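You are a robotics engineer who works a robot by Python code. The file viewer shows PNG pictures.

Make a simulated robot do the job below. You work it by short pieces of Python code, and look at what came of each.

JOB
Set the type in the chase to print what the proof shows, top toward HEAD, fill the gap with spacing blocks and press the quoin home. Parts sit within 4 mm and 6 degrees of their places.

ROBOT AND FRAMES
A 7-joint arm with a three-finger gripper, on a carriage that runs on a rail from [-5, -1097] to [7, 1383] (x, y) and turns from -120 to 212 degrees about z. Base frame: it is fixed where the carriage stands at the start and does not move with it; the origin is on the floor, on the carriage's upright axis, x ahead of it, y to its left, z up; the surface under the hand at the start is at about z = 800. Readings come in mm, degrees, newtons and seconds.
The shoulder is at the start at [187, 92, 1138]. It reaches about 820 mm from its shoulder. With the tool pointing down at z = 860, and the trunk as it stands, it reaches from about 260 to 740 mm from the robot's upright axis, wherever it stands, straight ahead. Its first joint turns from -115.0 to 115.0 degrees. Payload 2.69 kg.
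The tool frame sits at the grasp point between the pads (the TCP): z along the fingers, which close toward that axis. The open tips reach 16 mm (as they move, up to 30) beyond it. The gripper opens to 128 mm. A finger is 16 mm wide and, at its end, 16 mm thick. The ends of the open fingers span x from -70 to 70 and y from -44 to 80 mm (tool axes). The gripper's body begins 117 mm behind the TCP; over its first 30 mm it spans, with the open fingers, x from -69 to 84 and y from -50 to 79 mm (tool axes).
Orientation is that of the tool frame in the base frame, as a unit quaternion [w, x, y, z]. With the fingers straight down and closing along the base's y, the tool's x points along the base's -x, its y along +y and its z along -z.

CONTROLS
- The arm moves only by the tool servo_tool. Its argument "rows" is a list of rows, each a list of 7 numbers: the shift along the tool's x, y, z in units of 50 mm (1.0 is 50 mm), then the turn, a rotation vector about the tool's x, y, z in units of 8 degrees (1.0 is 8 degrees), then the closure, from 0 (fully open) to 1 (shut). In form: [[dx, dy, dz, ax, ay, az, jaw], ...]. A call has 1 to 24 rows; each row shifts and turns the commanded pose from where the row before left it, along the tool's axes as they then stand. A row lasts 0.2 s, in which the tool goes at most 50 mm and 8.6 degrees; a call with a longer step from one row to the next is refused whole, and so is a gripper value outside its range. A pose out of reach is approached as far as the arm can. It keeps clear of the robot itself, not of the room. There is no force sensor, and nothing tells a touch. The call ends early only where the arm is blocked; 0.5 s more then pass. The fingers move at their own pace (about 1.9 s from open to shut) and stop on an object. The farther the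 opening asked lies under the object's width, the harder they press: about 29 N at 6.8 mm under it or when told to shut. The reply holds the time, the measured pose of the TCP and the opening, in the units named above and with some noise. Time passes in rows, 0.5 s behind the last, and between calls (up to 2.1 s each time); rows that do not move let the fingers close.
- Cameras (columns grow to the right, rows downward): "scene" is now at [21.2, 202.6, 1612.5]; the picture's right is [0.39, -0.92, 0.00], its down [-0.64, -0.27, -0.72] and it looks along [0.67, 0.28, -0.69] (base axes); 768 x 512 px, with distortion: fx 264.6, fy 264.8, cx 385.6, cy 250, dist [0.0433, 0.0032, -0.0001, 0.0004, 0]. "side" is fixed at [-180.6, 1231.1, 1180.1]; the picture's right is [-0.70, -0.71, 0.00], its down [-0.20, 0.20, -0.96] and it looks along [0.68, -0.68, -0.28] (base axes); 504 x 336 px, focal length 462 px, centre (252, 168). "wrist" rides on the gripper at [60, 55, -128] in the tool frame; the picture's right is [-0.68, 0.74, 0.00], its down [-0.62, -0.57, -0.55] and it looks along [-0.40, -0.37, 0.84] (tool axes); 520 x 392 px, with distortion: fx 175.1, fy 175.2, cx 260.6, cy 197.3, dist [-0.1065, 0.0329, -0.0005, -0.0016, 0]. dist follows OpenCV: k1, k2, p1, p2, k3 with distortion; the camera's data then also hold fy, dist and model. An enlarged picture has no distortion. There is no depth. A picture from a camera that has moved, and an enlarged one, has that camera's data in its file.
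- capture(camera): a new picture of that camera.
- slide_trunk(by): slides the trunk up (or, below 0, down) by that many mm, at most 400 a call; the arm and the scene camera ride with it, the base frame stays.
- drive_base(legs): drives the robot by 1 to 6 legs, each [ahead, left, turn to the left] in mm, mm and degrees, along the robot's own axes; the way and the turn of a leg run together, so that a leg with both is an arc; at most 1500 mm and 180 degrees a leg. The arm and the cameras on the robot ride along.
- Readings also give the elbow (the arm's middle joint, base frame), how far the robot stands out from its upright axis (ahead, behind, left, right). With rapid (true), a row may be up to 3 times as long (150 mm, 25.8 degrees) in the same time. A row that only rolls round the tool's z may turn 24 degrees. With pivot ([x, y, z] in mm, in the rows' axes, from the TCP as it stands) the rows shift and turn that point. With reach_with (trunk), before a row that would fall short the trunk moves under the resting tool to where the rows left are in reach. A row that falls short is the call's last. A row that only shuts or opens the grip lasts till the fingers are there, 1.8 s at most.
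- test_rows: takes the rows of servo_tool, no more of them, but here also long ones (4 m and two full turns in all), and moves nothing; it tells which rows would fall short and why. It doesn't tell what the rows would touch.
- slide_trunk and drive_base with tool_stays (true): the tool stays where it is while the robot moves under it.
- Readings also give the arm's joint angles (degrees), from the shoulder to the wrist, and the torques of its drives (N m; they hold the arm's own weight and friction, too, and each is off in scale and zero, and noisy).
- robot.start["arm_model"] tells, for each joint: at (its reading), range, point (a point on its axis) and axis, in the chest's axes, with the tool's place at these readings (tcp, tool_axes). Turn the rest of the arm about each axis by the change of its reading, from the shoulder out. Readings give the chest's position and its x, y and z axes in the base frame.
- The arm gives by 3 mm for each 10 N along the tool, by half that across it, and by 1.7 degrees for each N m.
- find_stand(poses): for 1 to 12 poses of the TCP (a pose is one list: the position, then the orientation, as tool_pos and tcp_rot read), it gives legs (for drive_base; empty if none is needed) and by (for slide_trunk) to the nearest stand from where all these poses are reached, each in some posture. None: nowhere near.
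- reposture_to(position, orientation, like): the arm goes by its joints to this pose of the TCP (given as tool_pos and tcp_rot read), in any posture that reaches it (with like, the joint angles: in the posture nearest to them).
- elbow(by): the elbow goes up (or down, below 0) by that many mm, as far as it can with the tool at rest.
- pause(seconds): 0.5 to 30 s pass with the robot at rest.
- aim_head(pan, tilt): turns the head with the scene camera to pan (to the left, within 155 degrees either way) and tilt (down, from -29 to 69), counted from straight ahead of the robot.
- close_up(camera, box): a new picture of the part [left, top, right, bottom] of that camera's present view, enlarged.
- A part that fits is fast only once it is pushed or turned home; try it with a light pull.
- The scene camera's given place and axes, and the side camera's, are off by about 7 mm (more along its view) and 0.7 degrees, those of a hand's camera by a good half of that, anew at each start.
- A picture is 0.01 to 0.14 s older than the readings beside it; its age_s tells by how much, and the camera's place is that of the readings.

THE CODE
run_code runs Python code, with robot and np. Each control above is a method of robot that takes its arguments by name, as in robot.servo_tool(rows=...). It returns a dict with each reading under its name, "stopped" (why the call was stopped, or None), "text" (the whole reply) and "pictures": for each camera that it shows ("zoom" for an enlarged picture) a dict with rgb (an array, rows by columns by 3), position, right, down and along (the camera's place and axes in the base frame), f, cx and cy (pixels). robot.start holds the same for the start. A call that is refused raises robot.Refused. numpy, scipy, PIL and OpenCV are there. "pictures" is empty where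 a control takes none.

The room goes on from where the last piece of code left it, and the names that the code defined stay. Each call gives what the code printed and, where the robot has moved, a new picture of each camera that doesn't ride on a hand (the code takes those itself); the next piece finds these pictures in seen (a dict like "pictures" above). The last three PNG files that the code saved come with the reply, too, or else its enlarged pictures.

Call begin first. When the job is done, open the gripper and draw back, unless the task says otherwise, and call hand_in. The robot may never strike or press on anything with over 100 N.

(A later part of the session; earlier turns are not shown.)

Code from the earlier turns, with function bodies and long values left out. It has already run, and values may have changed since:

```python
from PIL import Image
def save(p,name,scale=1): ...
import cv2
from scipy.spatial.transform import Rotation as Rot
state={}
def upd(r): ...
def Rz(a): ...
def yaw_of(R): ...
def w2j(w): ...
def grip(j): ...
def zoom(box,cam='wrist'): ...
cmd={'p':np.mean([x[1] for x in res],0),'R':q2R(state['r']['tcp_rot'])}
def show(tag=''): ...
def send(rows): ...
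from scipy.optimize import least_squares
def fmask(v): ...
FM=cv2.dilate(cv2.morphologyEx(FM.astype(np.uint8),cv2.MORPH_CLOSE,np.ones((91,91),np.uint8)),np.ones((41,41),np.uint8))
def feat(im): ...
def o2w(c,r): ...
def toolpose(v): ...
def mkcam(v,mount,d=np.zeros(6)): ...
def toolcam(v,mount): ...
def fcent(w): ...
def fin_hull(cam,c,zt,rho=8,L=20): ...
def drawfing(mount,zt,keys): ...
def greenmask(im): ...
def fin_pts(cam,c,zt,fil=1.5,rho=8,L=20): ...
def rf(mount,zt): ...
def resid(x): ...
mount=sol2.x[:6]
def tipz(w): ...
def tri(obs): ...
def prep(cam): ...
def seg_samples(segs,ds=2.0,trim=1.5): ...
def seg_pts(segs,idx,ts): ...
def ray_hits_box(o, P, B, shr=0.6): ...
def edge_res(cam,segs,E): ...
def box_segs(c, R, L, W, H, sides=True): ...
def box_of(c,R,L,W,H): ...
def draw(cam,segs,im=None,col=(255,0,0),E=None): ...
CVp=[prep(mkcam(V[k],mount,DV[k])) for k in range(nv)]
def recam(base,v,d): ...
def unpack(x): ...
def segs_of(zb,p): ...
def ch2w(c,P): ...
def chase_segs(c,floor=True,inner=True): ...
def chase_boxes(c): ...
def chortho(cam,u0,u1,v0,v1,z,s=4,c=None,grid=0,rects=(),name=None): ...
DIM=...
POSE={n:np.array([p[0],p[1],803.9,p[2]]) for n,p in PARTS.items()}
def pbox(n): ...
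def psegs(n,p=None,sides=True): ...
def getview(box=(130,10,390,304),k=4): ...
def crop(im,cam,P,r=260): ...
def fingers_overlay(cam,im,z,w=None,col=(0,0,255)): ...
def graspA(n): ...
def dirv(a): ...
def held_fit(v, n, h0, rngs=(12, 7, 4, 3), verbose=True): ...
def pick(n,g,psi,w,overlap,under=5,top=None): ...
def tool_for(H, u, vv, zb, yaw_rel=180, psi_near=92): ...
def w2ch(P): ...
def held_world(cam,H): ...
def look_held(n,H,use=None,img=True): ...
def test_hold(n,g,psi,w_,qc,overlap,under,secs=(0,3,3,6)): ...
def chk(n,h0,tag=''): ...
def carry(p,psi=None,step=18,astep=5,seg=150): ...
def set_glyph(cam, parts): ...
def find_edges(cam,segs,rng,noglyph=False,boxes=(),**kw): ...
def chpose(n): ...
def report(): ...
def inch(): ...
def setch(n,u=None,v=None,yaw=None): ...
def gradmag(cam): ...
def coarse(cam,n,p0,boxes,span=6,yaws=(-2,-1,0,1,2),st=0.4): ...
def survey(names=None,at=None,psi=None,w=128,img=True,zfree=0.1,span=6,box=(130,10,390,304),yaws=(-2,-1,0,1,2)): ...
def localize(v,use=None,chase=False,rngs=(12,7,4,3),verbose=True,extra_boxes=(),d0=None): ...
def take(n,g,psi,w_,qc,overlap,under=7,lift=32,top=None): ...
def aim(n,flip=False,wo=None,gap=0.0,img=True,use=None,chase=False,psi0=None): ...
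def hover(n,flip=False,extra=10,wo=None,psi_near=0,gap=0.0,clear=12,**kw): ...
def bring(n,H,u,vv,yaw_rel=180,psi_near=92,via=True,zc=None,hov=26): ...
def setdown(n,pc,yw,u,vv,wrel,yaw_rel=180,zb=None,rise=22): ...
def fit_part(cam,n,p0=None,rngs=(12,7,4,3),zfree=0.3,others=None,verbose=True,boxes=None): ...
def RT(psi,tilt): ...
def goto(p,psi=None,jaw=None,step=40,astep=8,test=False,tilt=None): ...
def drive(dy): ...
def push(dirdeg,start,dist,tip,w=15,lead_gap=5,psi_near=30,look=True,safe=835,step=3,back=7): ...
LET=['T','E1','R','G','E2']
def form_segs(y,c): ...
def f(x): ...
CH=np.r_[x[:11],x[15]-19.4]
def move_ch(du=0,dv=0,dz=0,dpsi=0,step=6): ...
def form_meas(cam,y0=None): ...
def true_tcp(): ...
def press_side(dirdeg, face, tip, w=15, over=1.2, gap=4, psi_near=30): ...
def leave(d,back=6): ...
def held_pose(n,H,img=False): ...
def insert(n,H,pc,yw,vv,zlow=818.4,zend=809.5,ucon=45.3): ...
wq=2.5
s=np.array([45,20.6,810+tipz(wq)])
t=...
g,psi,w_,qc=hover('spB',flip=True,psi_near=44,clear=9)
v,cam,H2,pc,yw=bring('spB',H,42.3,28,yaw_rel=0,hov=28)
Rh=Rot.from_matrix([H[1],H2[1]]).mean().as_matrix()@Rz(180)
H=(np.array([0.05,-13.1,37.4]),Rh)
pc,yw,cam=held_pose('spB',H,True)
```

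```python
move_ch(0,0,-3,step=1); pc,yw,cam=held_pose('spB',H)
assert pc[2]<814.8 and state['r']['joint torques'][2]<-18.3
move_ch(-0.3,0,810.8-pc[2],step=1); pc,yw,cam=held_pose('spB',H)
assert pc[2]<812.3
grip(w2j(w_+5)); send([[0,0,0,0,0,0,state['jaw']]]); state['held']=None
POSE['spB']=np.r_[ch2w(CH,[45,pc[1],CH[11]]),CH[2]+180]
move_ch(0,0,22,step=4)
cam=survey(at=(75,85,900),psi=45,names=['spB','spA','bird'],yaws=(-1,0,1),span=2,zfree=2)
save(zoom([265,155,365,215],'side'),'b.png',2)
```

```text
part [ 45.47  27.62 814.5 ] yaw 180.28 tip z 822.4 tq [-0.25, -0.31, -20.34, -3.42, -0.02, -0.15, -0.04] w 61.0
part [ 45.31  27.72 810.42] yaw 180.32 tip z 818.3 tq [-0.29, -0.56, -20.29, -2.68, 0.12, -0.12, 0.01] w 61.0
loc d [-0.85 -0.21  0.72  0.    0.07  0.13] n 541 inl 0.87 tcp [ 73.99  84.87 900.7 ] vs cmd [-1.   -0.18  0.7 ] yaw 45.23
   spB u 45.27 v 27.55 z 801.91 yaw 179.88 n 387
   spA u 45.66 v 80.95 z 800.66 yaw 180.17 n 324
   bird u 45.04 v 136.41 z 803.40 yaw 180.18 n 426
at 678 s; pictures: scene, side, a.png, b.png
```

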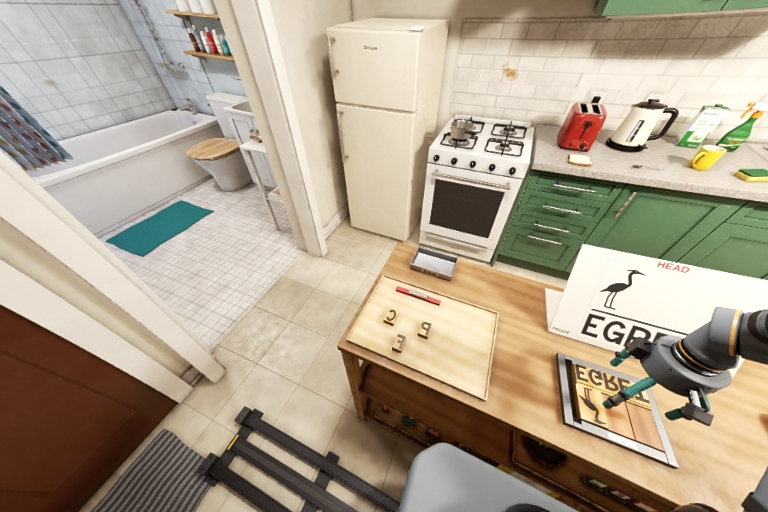

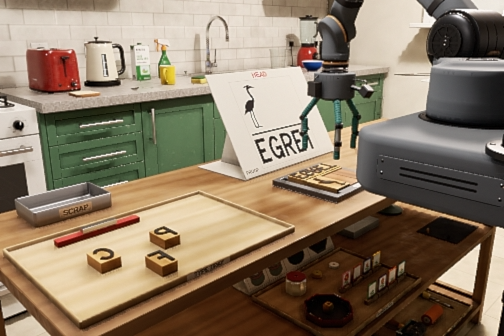

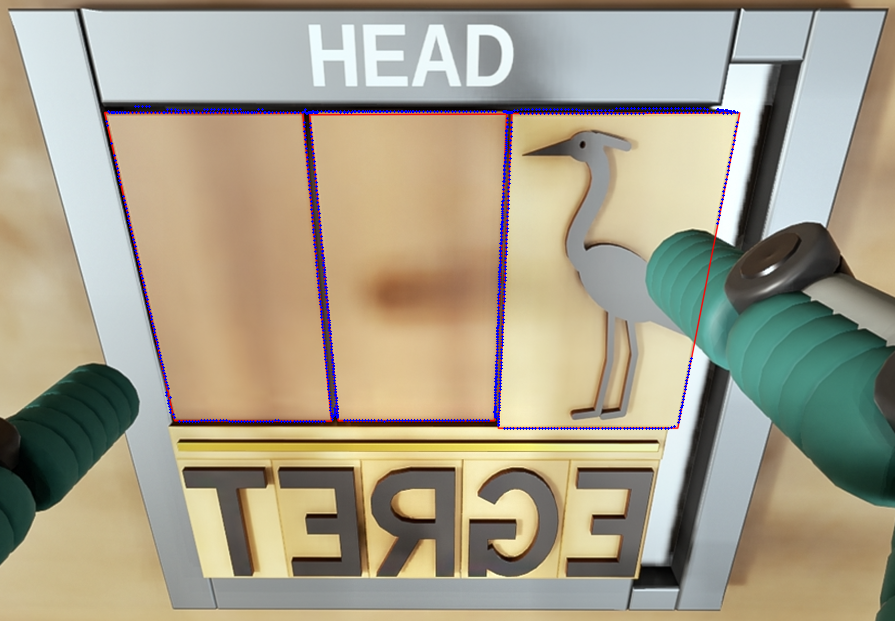

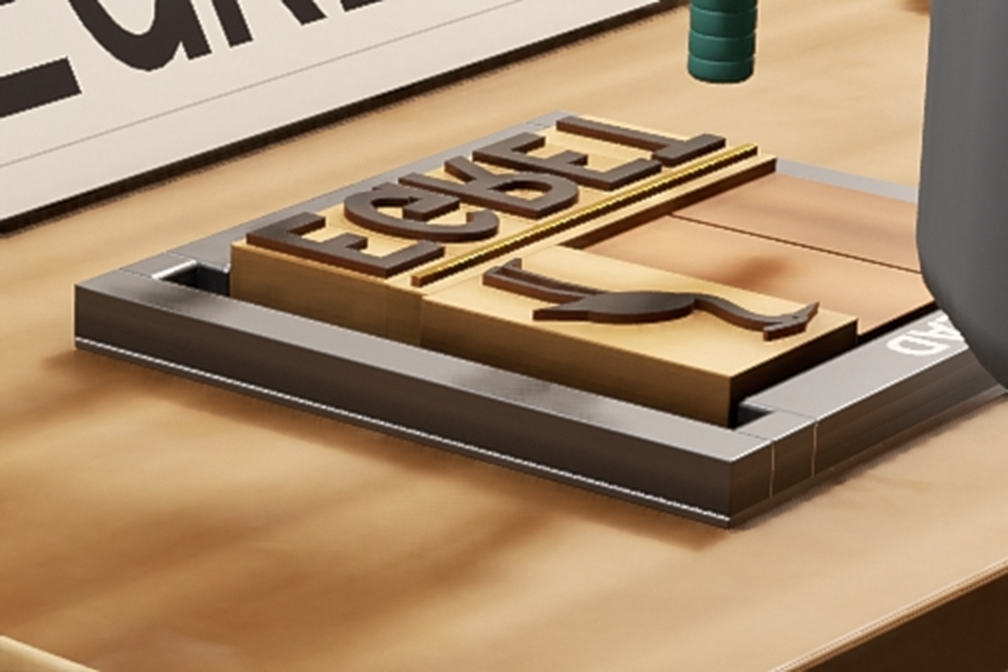

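```python
for n in('spA','spB','bird'): POSE[n][2]=CH[11]
def true_tcp(use=None):
    v=getview(); cam=localize(v,use=(LET+['rule']) if use is None else use,chase=True,verbose=False); return w2ch(cam['tp']),cam
d,t,e=press_side(-90,(45,162.4),817.2,w=30,over=1.3,gap=7.5,psi_near=2)
if t[1]>e[1]+0.2: move_ch(0,e[1]-1.0-t[1],0,step=0.5); t,cam=true_tcp(); print(t,state['r']['joint torques'])
leave(d)
setch('bird',v=133.6); setch('spA',v=78.7); setch('spB',v=26.7)
cam=survey(at=(110,118,895),psi=2.9,names=['spB','spA','bird','E2'],yaws=(-1,0,1),span=1.6,img=False); print(w2ch(cam['position']))
Image.fromarray(np.hstack([chortho(cam,-25,175,140,200,821.2,s=6,grid=10),chortho(cam,-25,175,140,200,815.3,s=6,grid=10),chortho(cam,-25,175,-20,140,817.3,s=6,grid=10)])).save('a.png')
```

```text
start [ 45.29 190.1  848.74] want [ 45.  189.4 846.8] [0.46, -0.26, -17.83, -1.54, 0.08, -0.06, -0.03]
end [ 44.97 181.21 846.61] contact at [ 45.  181.9 846.8] [0.53, 0.11, -17.6, -1.95, 0.01, 0.0, -0.02]
loc d [ 0.27  0.27 -0.81  0.07  0.02  0.09] n 545 inl 0.92 tcp [109.72 120.85 894.93] vs cmd [-0.42  2.83 -0.07] yaw 3.12
   spB u 45.14 v 26.93 z 801.61 yaw 179.79 n 197
   spA u 45.09 v 76.84 z 801.49 yaw 179.91 n 244
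   bird u 44.98 v 132.98 z 802.03 yaw 179.86 n 387
   E2 u 125.65 v 146.68 z 801.78 yaw 179.98 n 190
[  52.37  181.67 1021.84]
at 690 s; pictures: scene, side, a.png
```

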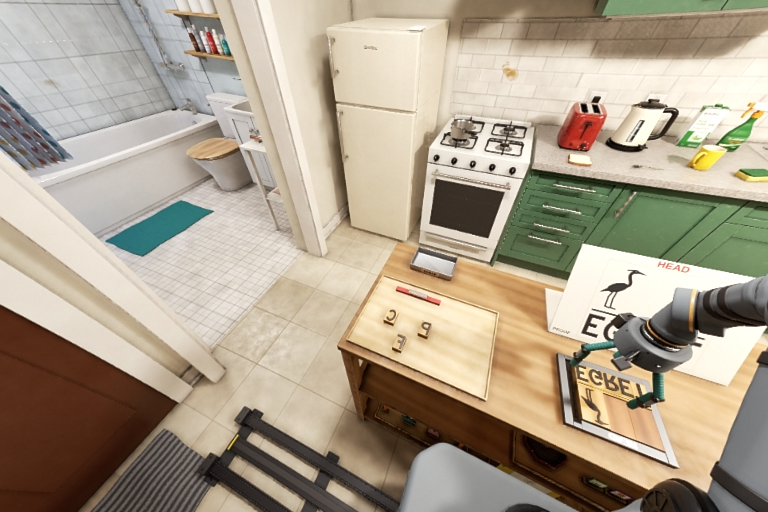

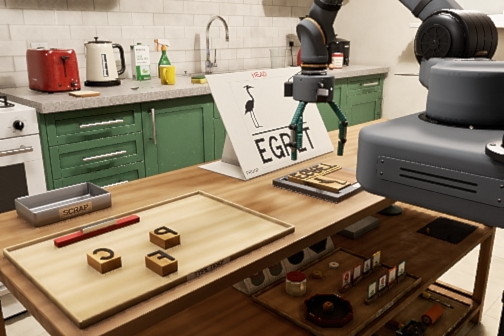

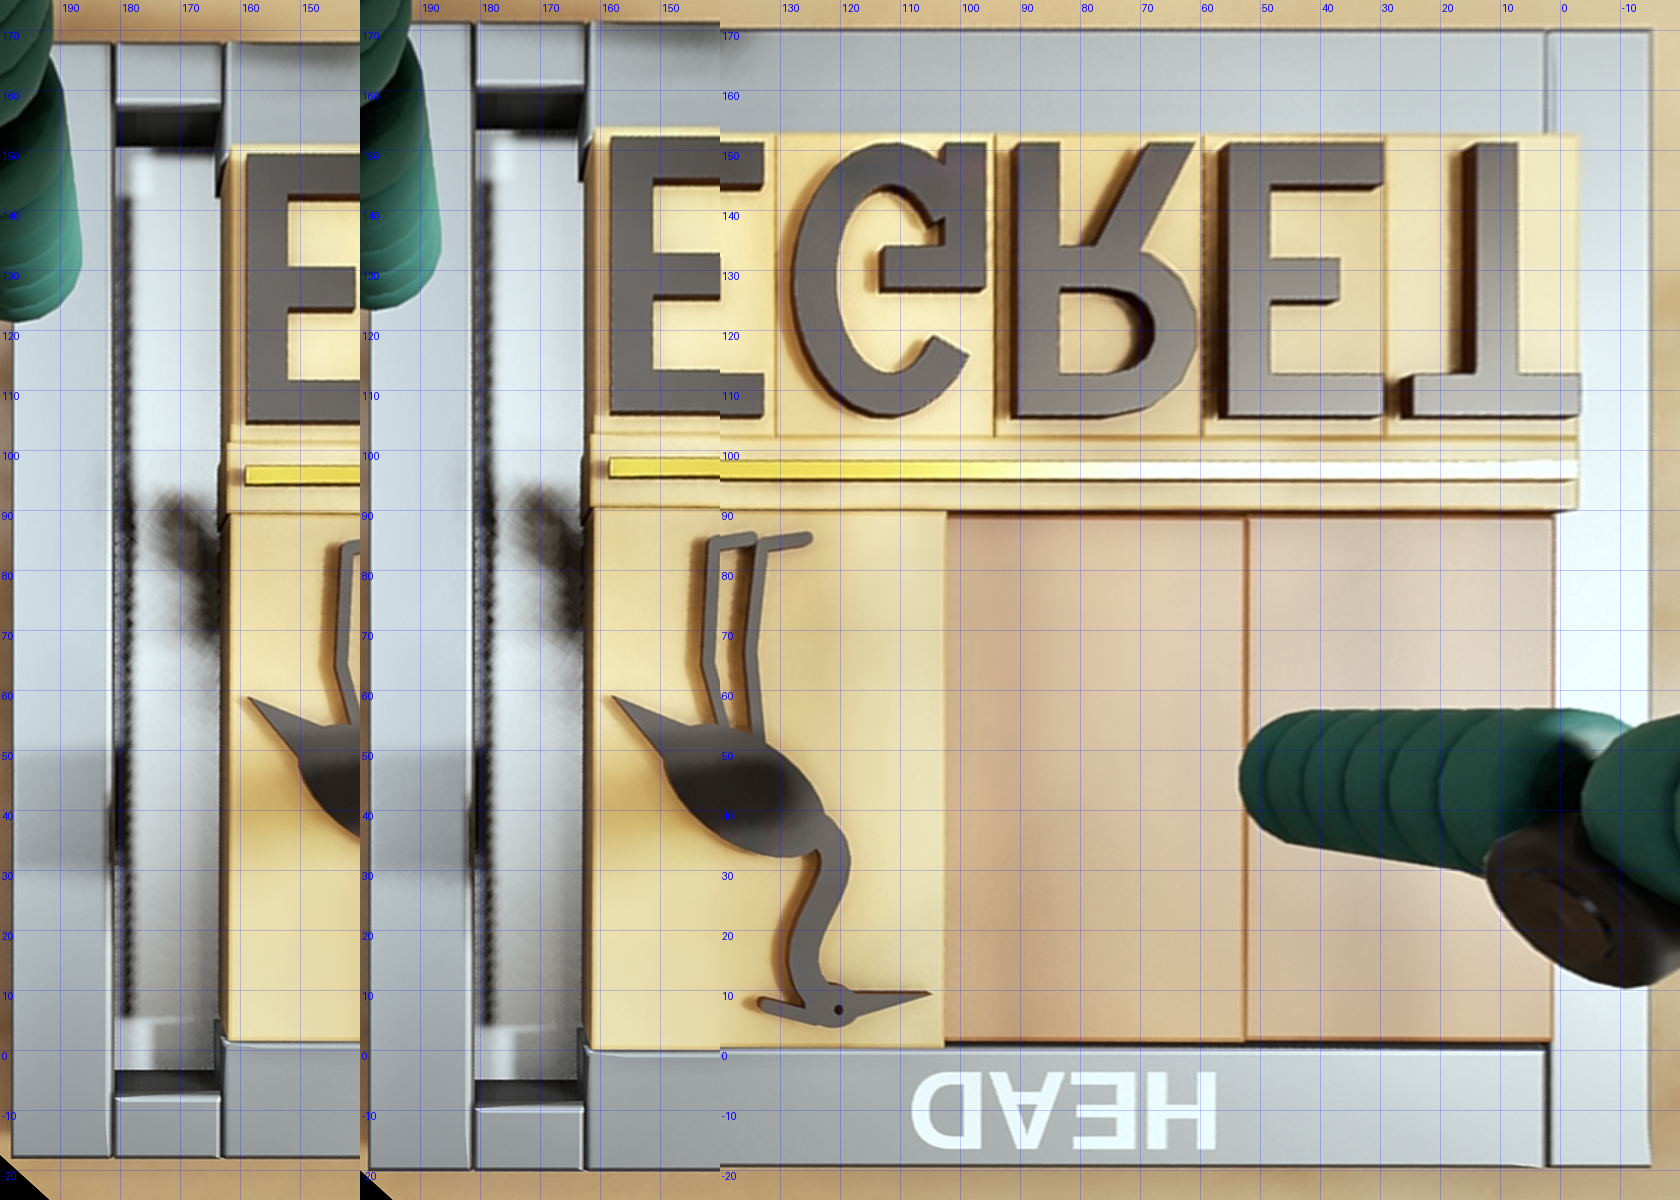

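```python
setch('bird',v=133.2,u=45.1,yaw=180); setch('spA',v=78.5,u=45.1,yaw=180); setch('spB',v=26.7,u=45.1,yaw=180); setch('E2',v=147.1,u=126.1,yaw=180)
goto([520,600,900],0,step=30)
QV=[]
for p,psi in [([590,850,872],30),([605,870,872],-90),([600,850,872],90)]:
    goto(p,psi,step=30); QV.append(getview())
goto([560,700,900],30,step=30)
save(zoom([45,200,150,270],'side'),'b.png',2)
Image.fromarray(QV[0]['rgb'][200:1100,100:1250]).save('a.png')
Image.fromarray(QV[2]['rgb'][200:1100,100:1250]).save('c.png')
```

```text
at 705 s; pictures: scene, side, b.png, a.png, c.png
```

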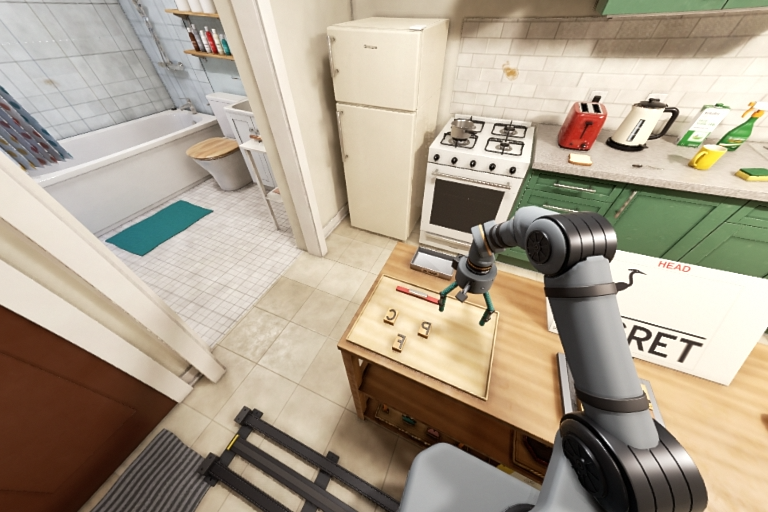

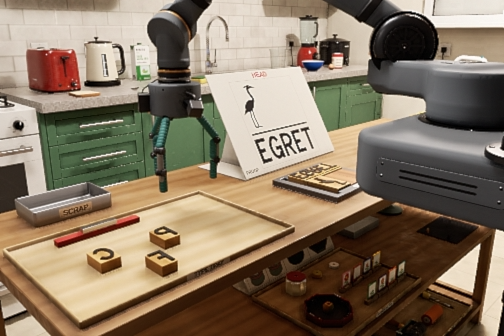

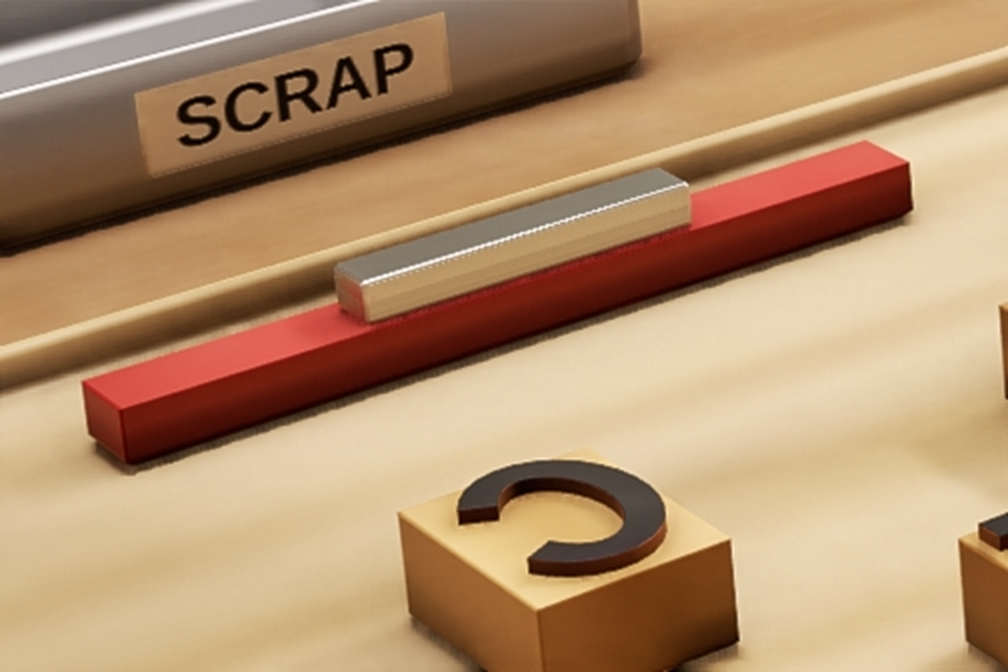

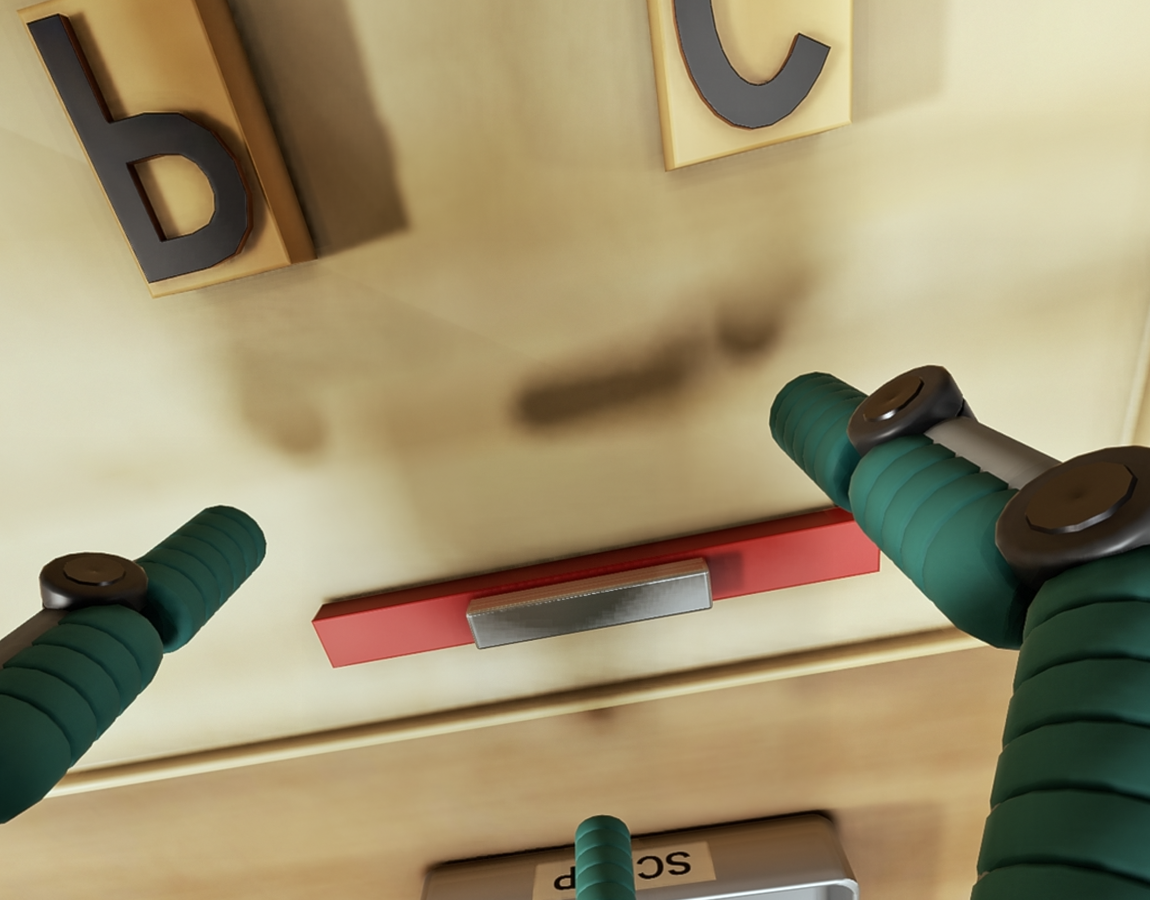

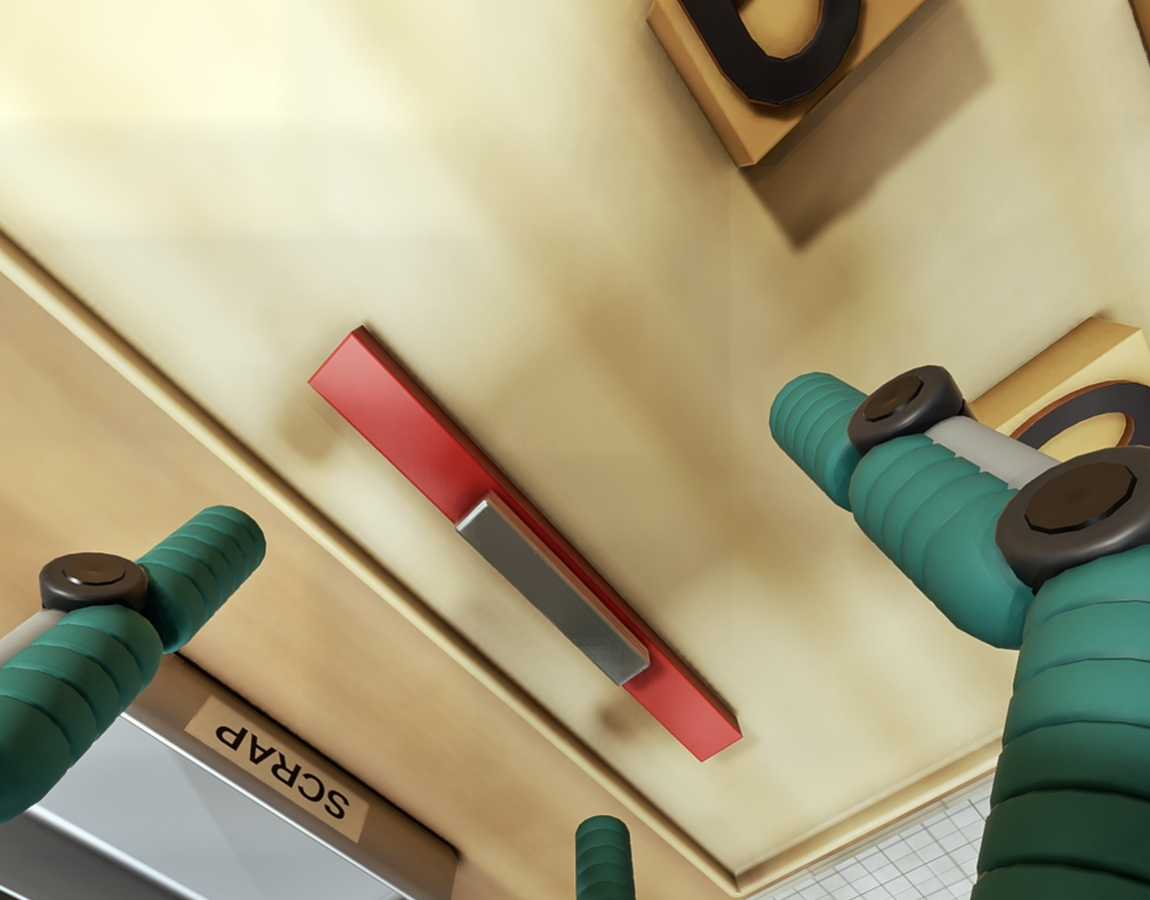

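```python
QC=[localize(v,use=['C','P','F','quoin']) for v in QV]
def rect(c,R,L,W,z): return np.array([[1,1,0],[1,-1,0],[-1,-1,0],[-1,1,0]])*[L/2,W/2,0]@R.T+c+R@np.array([0,0,z])
def quoin_segs(c,R,q):
    Lt,Wt,Ht,Lb,Wb,Lh,Wh,Hh=q; T=rect(c,R,Lt,Wt,Ht); B=rect(c,R,Lb,Wb,0); HT=rect(c,R,Lh,Wh,Hh); HB=rect(c,R,Lh,Wh,Ht); s=[]
    for i in range(4): s+=[(T[i],T[(i+1)%4]),(B[i],B[(i+1)%4]),(T[i],B[i]),(HT[i],HT[(i+1)%4]),(HT[i],HB[i]),(HB[i],HB[(i+1)%4])]
    return np.array(s)
def quoin_boxes(c,R,q): return [box_of(c,R,q[3],q[4],q[2]),box_of(c+R@np.array([0,0,q[2]-1]),R,q[5],q[6],q[7]-q[2]+1)]
x=np.r_[POSE['quoin'][[0,1,3]],[167.5,17.5,12.5,167.5,17.5,70,12,21]]
camsq=QC+[prep(dict(CVp[k])) for k in (2,5,7,10)]
for rng in (5,3,2.5):
    c=np.array([x[0],x[1],803.9]); EE=[find_edges(cm,quoin_segs(c,Rz(x[2]),x[3:]),rng,boxes=quoin_boxes(c,Rz(x[2]),x[3:]),ds=1,extra=FM) for cm in camsq]
    def f(z):
        x=z[:11]; out=[]
        for k,(cm,E) in enumerate(zip(camsq,EE)): out.append(edge_res(cm,quoin_segs(np.array([x[0],x[1],803.9])+z[11+3*k:14+3*k],Rz(x[2]),x[3:]),E))
        r=np.concatenate(out); return np.r_[np.sign(r)*np.sqrt(np.log1p(r**2)),z[11:]/0.1]
    s=least_squares(f,np.r_[x,np.zeros(3*len(camsq))]); x=s.x[:11]; print(x,np.median(np.abs(s.fun)))
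QD=x[3:].copy(); POSE['quoin']=np.array([x[0],x[1],803.9,x[2]])
ims=[]
for k in (0,1):
    im=draw(camsq[k],[],E=EE[k]); ims.append(cv2.resize(crop(im,camsq[k],c+[0,-45,10],200),None,fx=2,fy=2,interpolation=cv2.INTER_CUBIC))
Image.fromarray(np.hstack(ims)).save('a.png')
```

```text
loc d [-0.78  1.3  -0.58  0.07  0.21  0.  ] n 513 inl 0.88 tcp [213.26 643.29 873.68] vs cmd [-2.17  2.3   1.68] yaw 30.30
loc d [-0.17 -0.73 -0.34  0.07 -0.24  0.18] n 597 inl 0.83 tcp [228.69 660.84 872.8 ] vs cmd [-2.64  0.61  0.8 ] yaw -89.79
loc d [ 0.45 -0.13  0.74  0.13  0.17  0.09] n 463 inl 0.89 tcp [223.35 640.66 873.82] vs cmd [-1.96  0.18  1.82] yaw 90.55
[603.17 860.26  89.72 167.45  17.23  13.21 167.15  18.14  69.39  12.12  21.78] 0.49254829045821996
[603.32 860.28  89.73 167.57  17.17  12.94 167.12  18.57  69.4   12.01  21.96] 0.3882109847091756
[603.36 860.29  89.74 167.6   17.1   12.86 167.19  18.66  69.41  11.91  21.99] 0.3721284933400052
at 705 s; pictures: a.png
```

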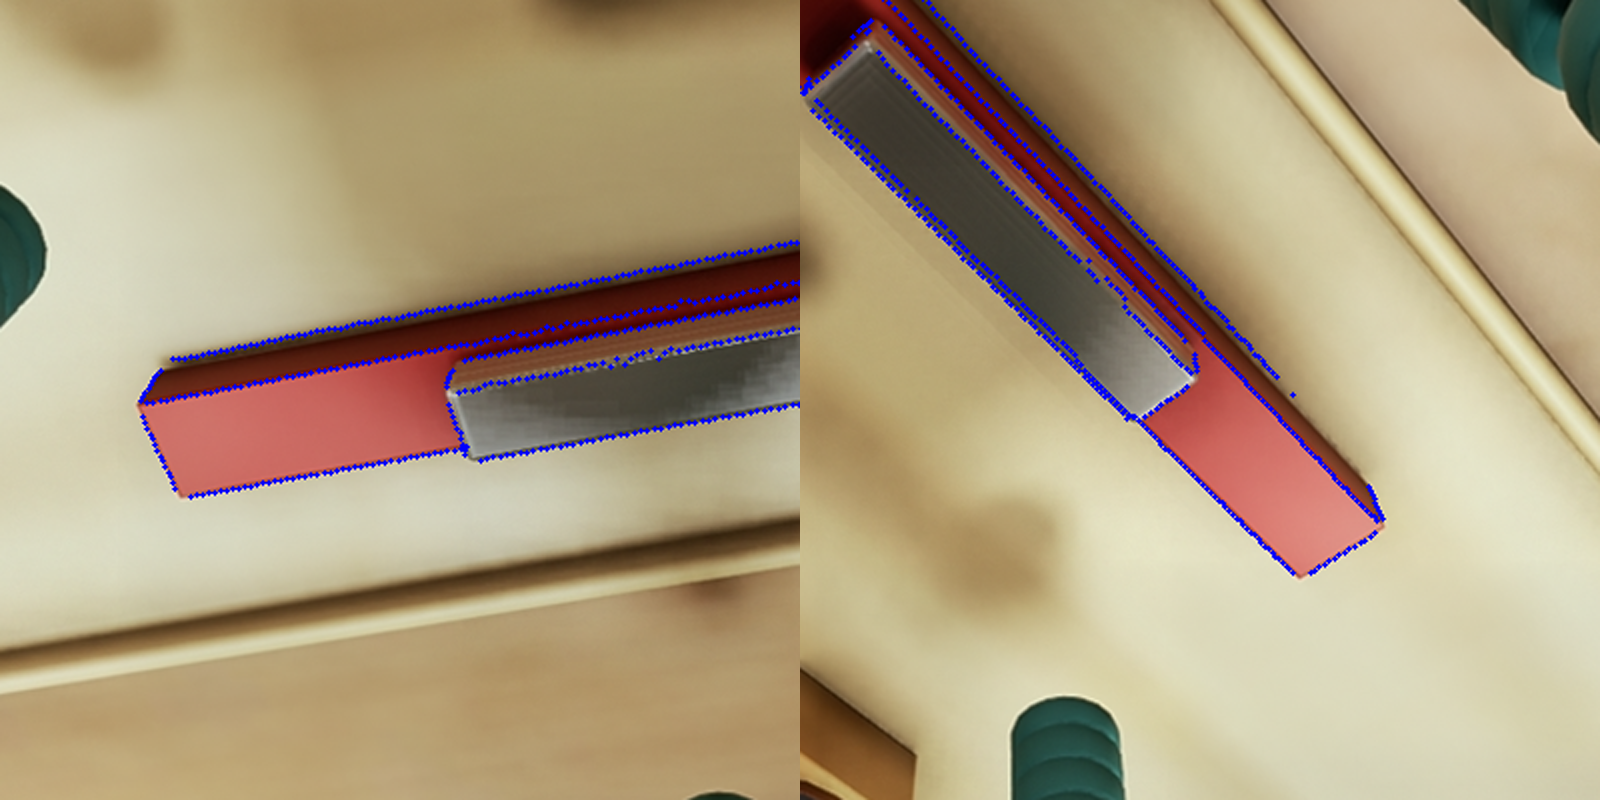

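```python
DIM['quoin']=(167.6,17.2,12.6); QD=np.array([167.6,17.2,12.6,167.6,17.2,69.5,12,21.8])
def fit_quoin(cam,c0,R0_,sig=(2,2,0.3,0.3,0.3,2),rngs=(8,4,3,2.5),bottom=True,extra_boxes=()):
    x=np.zeros(6); mk=lambda x:(c0+x[:3],Rot.from_rotvec(x[3:],degrees=True).as_matrix()@R0_)
    keep=np.array([i for i in range(24) if bottom or i%6!=1])
    for rng in rngs:
        c,R=mk(x); E=find_edges(cam,quoin_segs(c,R,QD)[keep],rng,boxes=quoin_boxes(c,R,QD)+list(extra_boxes),ds=1); fs=max(1,rng/4)
        def f(x):
            r=edge_res(cam,quoin_segs(*mk(x),QD)[keep],E); return np.r_[np.sign(r)*fs*np.sqrt(np.log1p((r/fs)**2)),x/np.array(sig)*1.5]
        s=least_squares(f,x); x=s.x
    c,R=mk(x); print('quoin dx',x,'n',len(E[0]),'inl %.2f'%np.mean(np.abs(s.fun)<1.1))
    return c,R,draw(cam,quoin_segs(c,R,QD)[::3],E=E)
w_=21.3; p=POSE['quoin']; a=p[3]-90; g=p[:3]-dirv(a)*4.67; psi=a+30
goto([g[0],g[1],890],psi,jaw=w2j(w_+14),step=30); goto([g[0],g[1],866],step=10)
v=getview(); cam=localize(v,use=['C','P','quoin']); c,R,im=fit_quoin(cam,p[:3],Rz(p[3]),bottom=False)
im=fingers_overlay(cam,im,825.7); Image.fromarray(im[400:1000,200:1150]).save('a.png')
dpos=cmd['p']-cam['tp']; dyaw=(cmd['psi']-yaw_of(cam['tR'])+180)%360-180
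qc=np.r_[c+dpos,np.degrees(np.arctan2(R[1,0],R[0,0]))+dyaw]; g=qc[:3]-dirv(qc[3]-90)*4.67; psi=qc[3]-60; print(g-cmd['p'],psi-cmd['psi'])
```

```text
loc d [-0.19  0.3  -0.23  0.    0.08  0.05] n 367 inl 0.93 tcp [223.35 652.26 867.04] vs cmd [-1.24  1.45  1.04] yaw 30.00
quoin dx [ 0.08  0.11  0.4  -0.03 -0.29 -0.02] n 250 inl 0.99
[  1.32  -1.32 -62.75] -0.2714436756503886
at 708 s; pictures: scene, side, a.png
```

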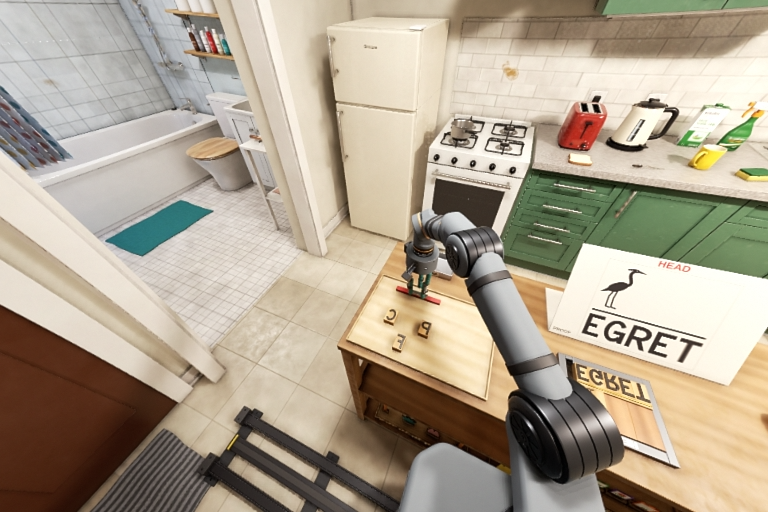

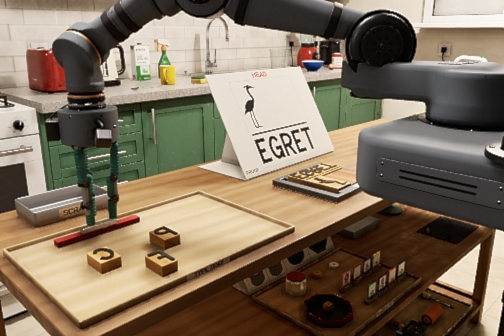

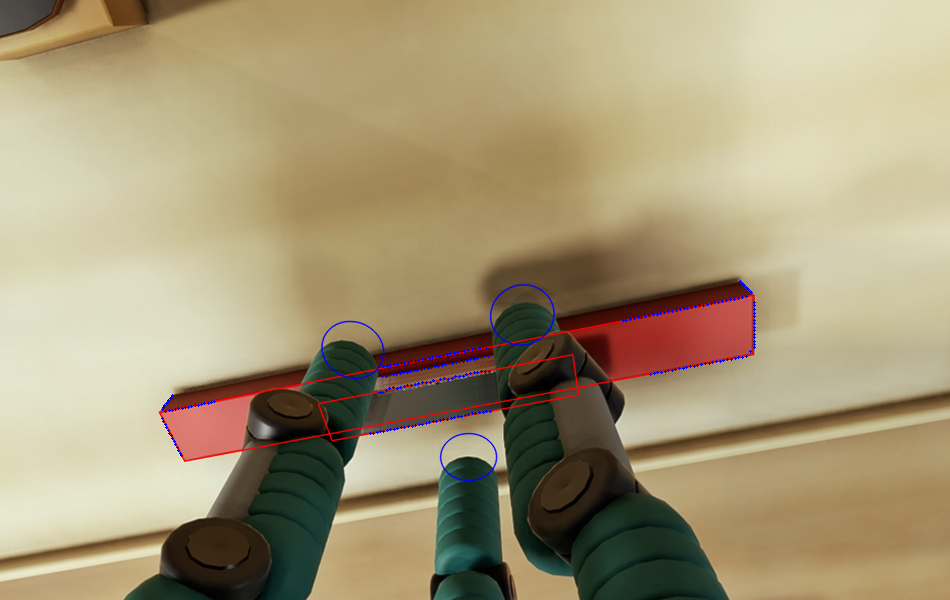

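```python
z=qc[2]+12.6+1.2+tipz(w_)
goto([g[0],g[1],z+5],psi,step=4)
v=getview(); cam=localize(v,use=['C','P','quoin']); print('tip',cam['tp'][2]-tipz(w_))
z=cmd['p'][2]+(803.9+12.6+1.2+tipz(w_)-cam['tp'][2])
goto([g[0],g[1],z],psi,step=2)
grip(w2j(w_-7)); send([[0,0,0,0,0,0,state['jaw']]]*2); show('gripped'); print(state['r']['joint torques']); state['held']='quoin'
c0=cmd['R'].T@(np.array([qc[0],qc[1],z-tipz(w_)-13.8])-cmd['p']); Rq0=cmd['R'].T@Rz(qc[3])
goto([g[0],g[1],z+7],psi,step=2)
def quoin_in_hand(H,img=True,sig=(2,2,1,1,1,2)):
    v=getview(box=(150,110,370,230)); tc=toolcam(v,mount)
    for k in('lab','glyph','occ'): tc[k]=v['base'][k]
    c,R,im=fit_quoin(tc,H[0],H[1],sig=sig,rngs=(6,4,3,2.5))
    if img: Image.fromarray(im).save('a.png')
    return c,R
H=quoin_in_hand((c0,Rq0)); upd(robot.pause(seconds=3)); H_=quoin_in_hand((c0,Rq0)); print(c0,state['w'])
save(zoom([45,190,150,260],'side'),'b.png',2)
```

```text
loc d [ 0.26 -0.04  0.47  0.07  0.04  0.04] n 340 inl 0.87 tcp [224.07 651.02 853.04] vs cmd [-1.77  1.56  1.96] yaw 29.92
tip 824.0165001542465
gripped p [599.4 860.7 845.8] err [-0.6  1.7  1. ] yaw 29.8 tilt 0.3 w 27.4 J [-7.6, -31.2, 68.2, 56.7, -17.3, 64.6, -8.4]
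[0.13, -0.12, -26.53, -4.69, 0.05, 0.04, -0.05]
quoin dx [-1.09 -0.44 -1.07  2.18 -1.43  0.47] n 313 inl 0.96
quoin dx [-1.1  -0.44 -1.07  2.21 -1.45  0.46] n 313 inl 0.96
[-4.04 -2.34 42.82] 27.4
at 716 s; pictures: scene, side, a.png, b.png
```

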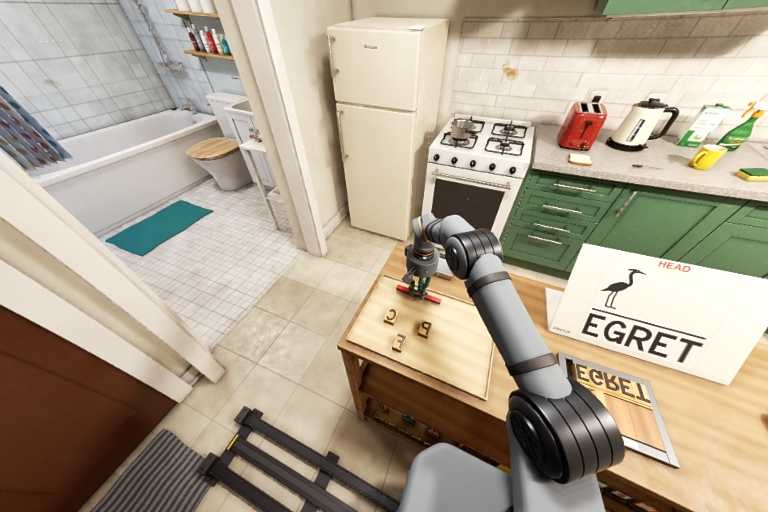

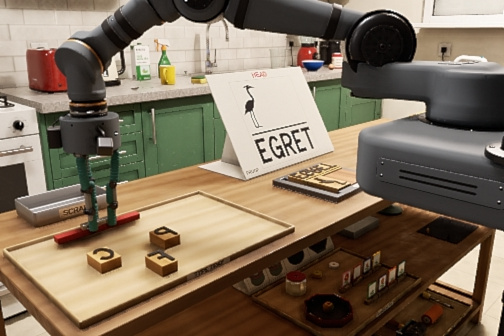

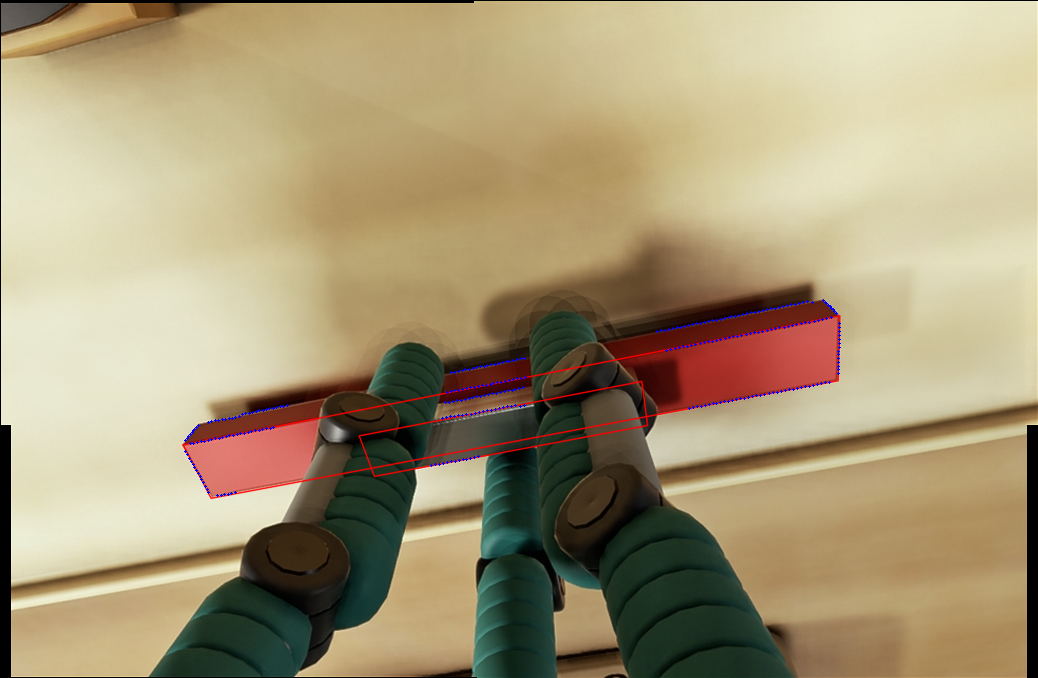

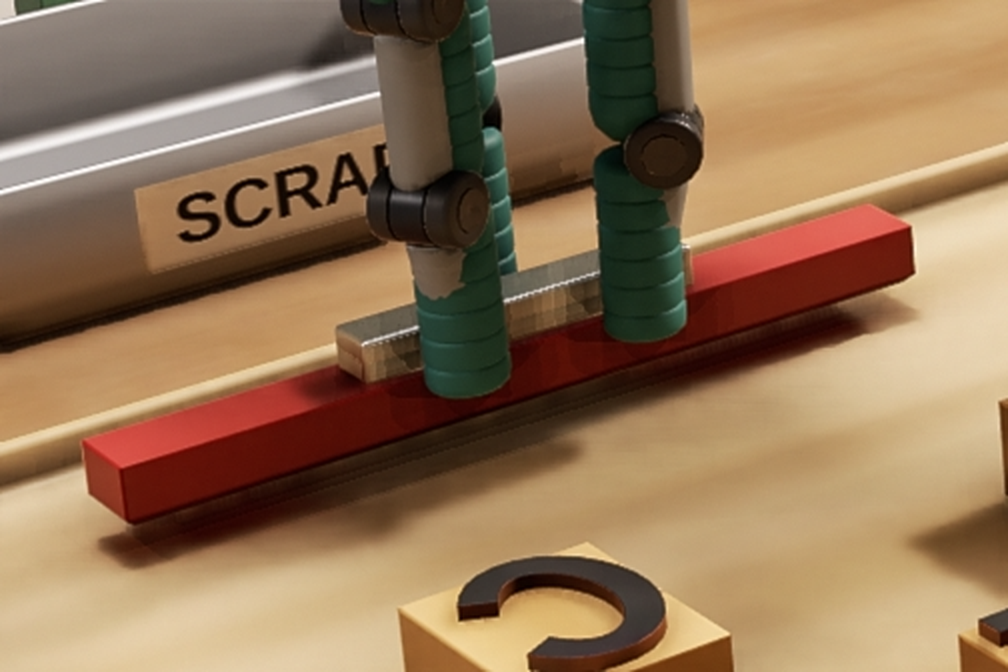

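```python
goto([g[0],g[1],z+0.5],psi,step=1.5); grip(w2j(w_+14)); send([[0,0,0,0,0,0,state['jaw']]]); state['held']=None
goto([g[0],g[1],z+3],psi,step=1)
def qlook():
    v=getview(); cam=localize(v,use=['C','P','quoin']); c,R,im=fit_quoin(cam,POSE['quoin'][:3],Rz(POSE['quoin'][3]),bottom=False,sig=(2,2,2,.3,.3,2))
    print('tip over body',cam['tp'][2]-tipz(w_)-(c[2]+12.6),'c',c,'tcp',cam['tp']); return cam,c,R
cam,c,R=qlook()
save(zoom([65,195,130,245],'side'),'b.png',2)
```

```text
loc d [-0.16  0.2  -0.02  0.04 -0.03 -0.01] n 328 inl 0.86 tcp [224.36 650.73 849.71] vs cmd [-1.47  1.29  1.96] yaw 29.68
quoin dx [-0.1  -0.73  0.56  0.08 -0.03  0.03] n 249 inl 0.97
tip over body 3.635936648669599 c [603.27 859.57 804.46] tcp [598.54 860.29 849.71]
at 719 s; pictures: scene, side, b.png
```

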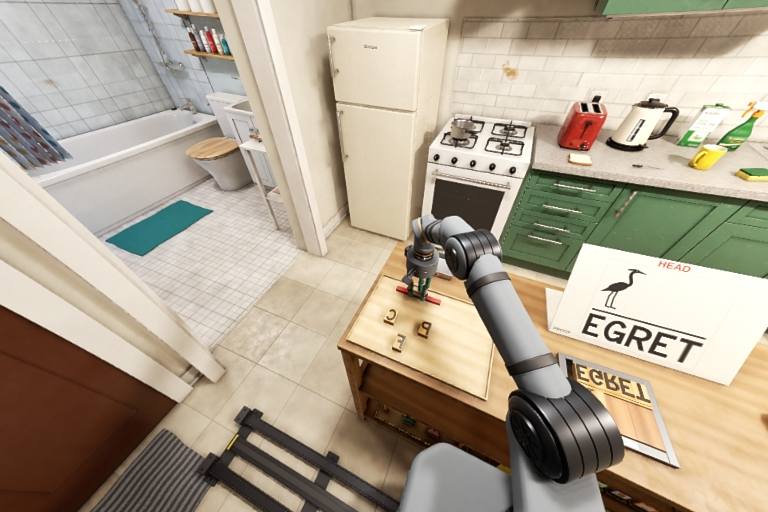

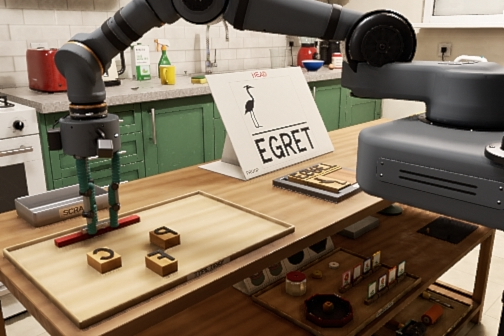

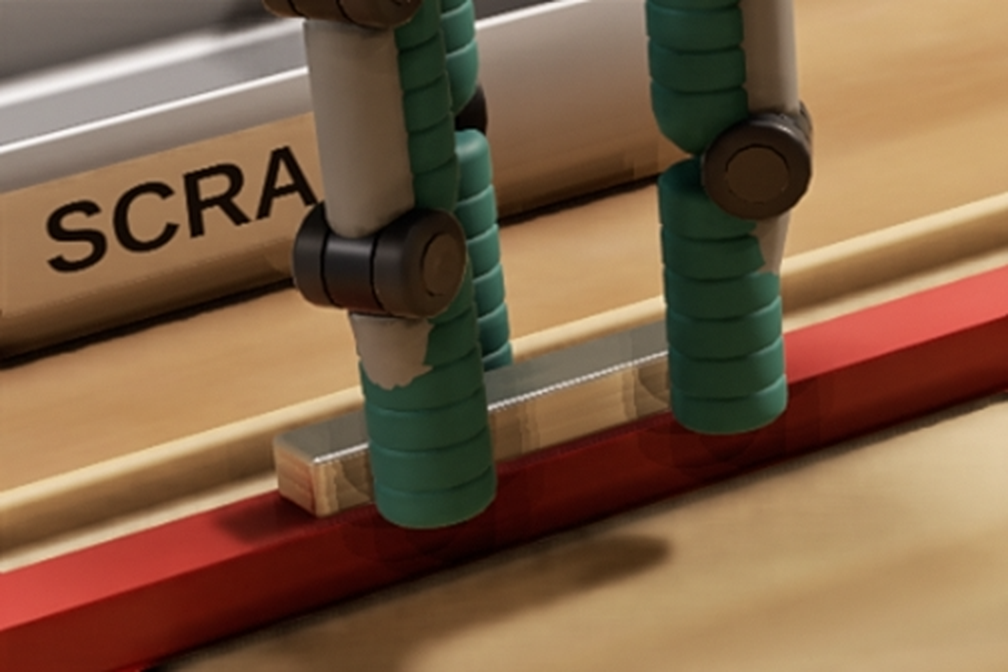

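```python
grip(w2j(w_-7)); send([[0,0,0,0,0,0,state['jaw']]]*2); show('gripped'); print(state['r']['joint torques'])
cam,c,R=qlook()
save(zoom([65,195,130,245],'side'),'b.png',2)
```

```text
gripped p [599.  860.1 850. ] err [-1.   1.1  2.2] yaw 29.8 tilt 0.3 w 22.0 J [-7.5, -31.3, 67.5, 57.2, -17.3, 64.8, -8.4]
[-0.03, -0.25, -26.69, -4.64, 0.13, 0.08, 0.0]
loc d [-0.26  0.04  0.36  0.14 -0.04  0.01] n 356 inl 0.89 tcp [224.25 650.49 850.05] vs cmd [-1.56  1.05  2.3 ] yaw 29.71
quoin dx [-0.6  -0.61  0.67  0.    0.02 -0.06] n 227 inl 0.98
tip over body 3.858665228561449 c [602.76 859.69 804.57] tcp [598.45 860.04 850.05]
at 720 s; pictures: scene, side, b.png
```

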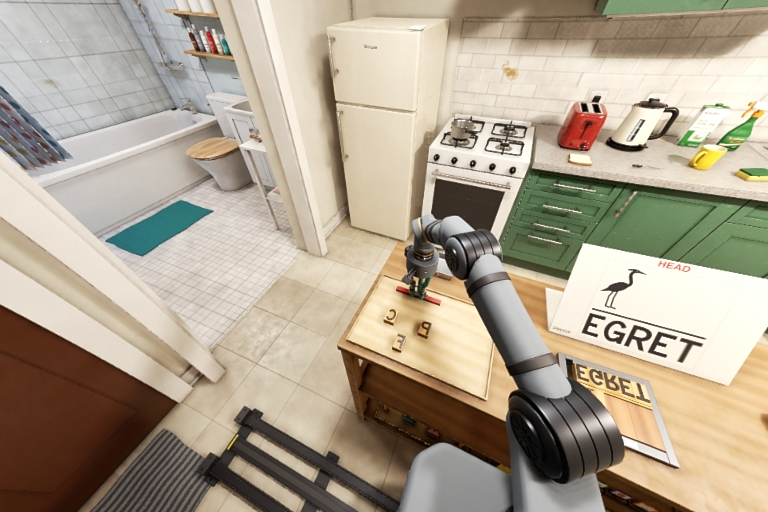

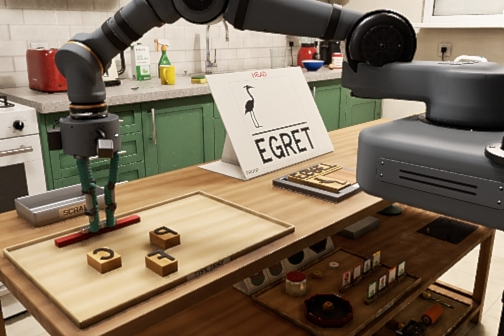

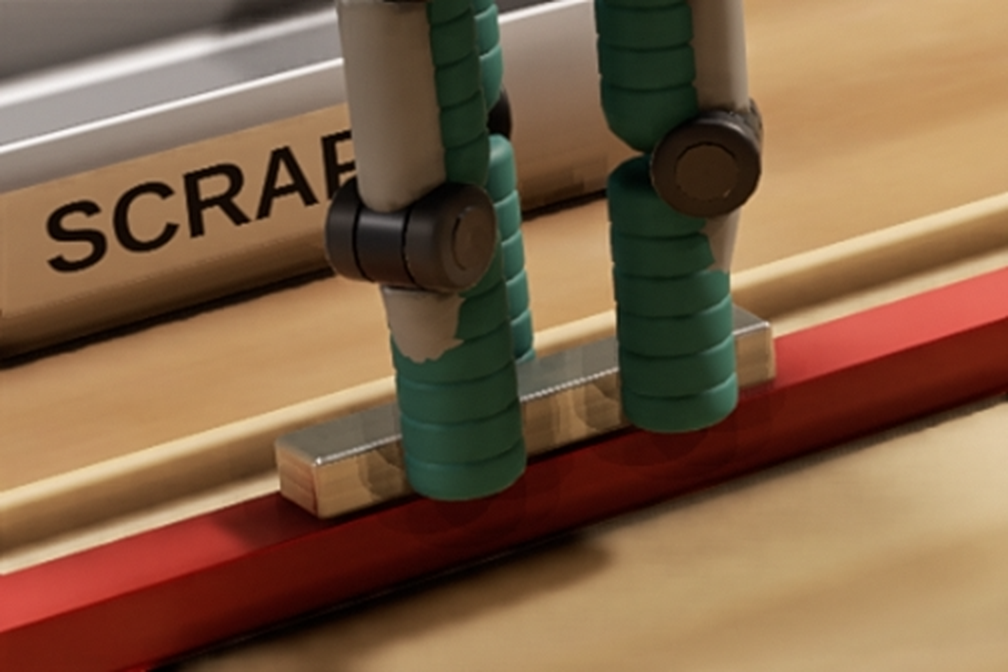

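```python
grip(w2j(26)); goto(cmd['p']+[0,0,-1.7],step=1); cam,c,R=qlook()
grip(w2j(w_-7)); send([[0,0,0,0,0,0,state['jaw']]]*2); show('gripped'); print(state['r']['joint torques'])
cam,c,R=qlook(); H0=(cam['tR'].T@(c-cam['tp']),cam['tR'].T@R); print(H0[0]); state['held']='quoin'
goto(cmd['p']+[0,0,7],step=2)
H=quoin_in_hand(H0); upd(robot.pause(seconds=3)); H_=quoin_in_hand(H0); print(state['w'])
save(zoom([45,190,150,260],'side'),'b.png',2)
```

```text
loc d [ 0.47 -0.    0.51  0.17 -0.05 -0.03] n 339 inl 0.89 tcp [224.03 651.08 848.38] vs cmd [-1.81  1.63  2.32] yaw 29.69
quoin dx [-0.66 -0.63  0.69  0.12 -0.1  -0.04] n 228 inl 0.98
tip over body 2.1723344034784304 c [602.71 859.66 804.59] tcp [598.2  860.62 848.38]
gripped p [598.8 860.8 848.6] err [-1.2  1.8  2.5] yaw 29.8 tilt 0.3 w 22.0 J [-7.6, -31.3, 67.8, 57.1, -17.3, 64.6, -8.3]
[-0.01, -0.19, -26.44, -4.78, 0.14, 0.07, 0.0]
loc d [ 0.43  0.    0.57  0.19 -0.06 -0.01] n 347 inl 0.92 tcp [224.12 651.   848.28] vs cmd [-1.72  1.56  2.23] yaw 29.72
quoin dx [-0.73 -0.57  0.74  0.03 -0.   -0.07] n 226 inl 0.97
tip over body 2.0174245092081264 c [602.64 859.72 804.64] tcp [598.29 860.55 848.28]
[-3.29 -3.16 43.62]
quoin dx [-0.72  0.05  0.26  1.58 -1.02  0.39] n 320 inl 0.95
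quoin dx [-0.72  0.05  0.27  1.58 -1.03  0.39] n 320 inl 0.95
22.0
at 728 s; pictures: scene, side, a.png, b.png
```

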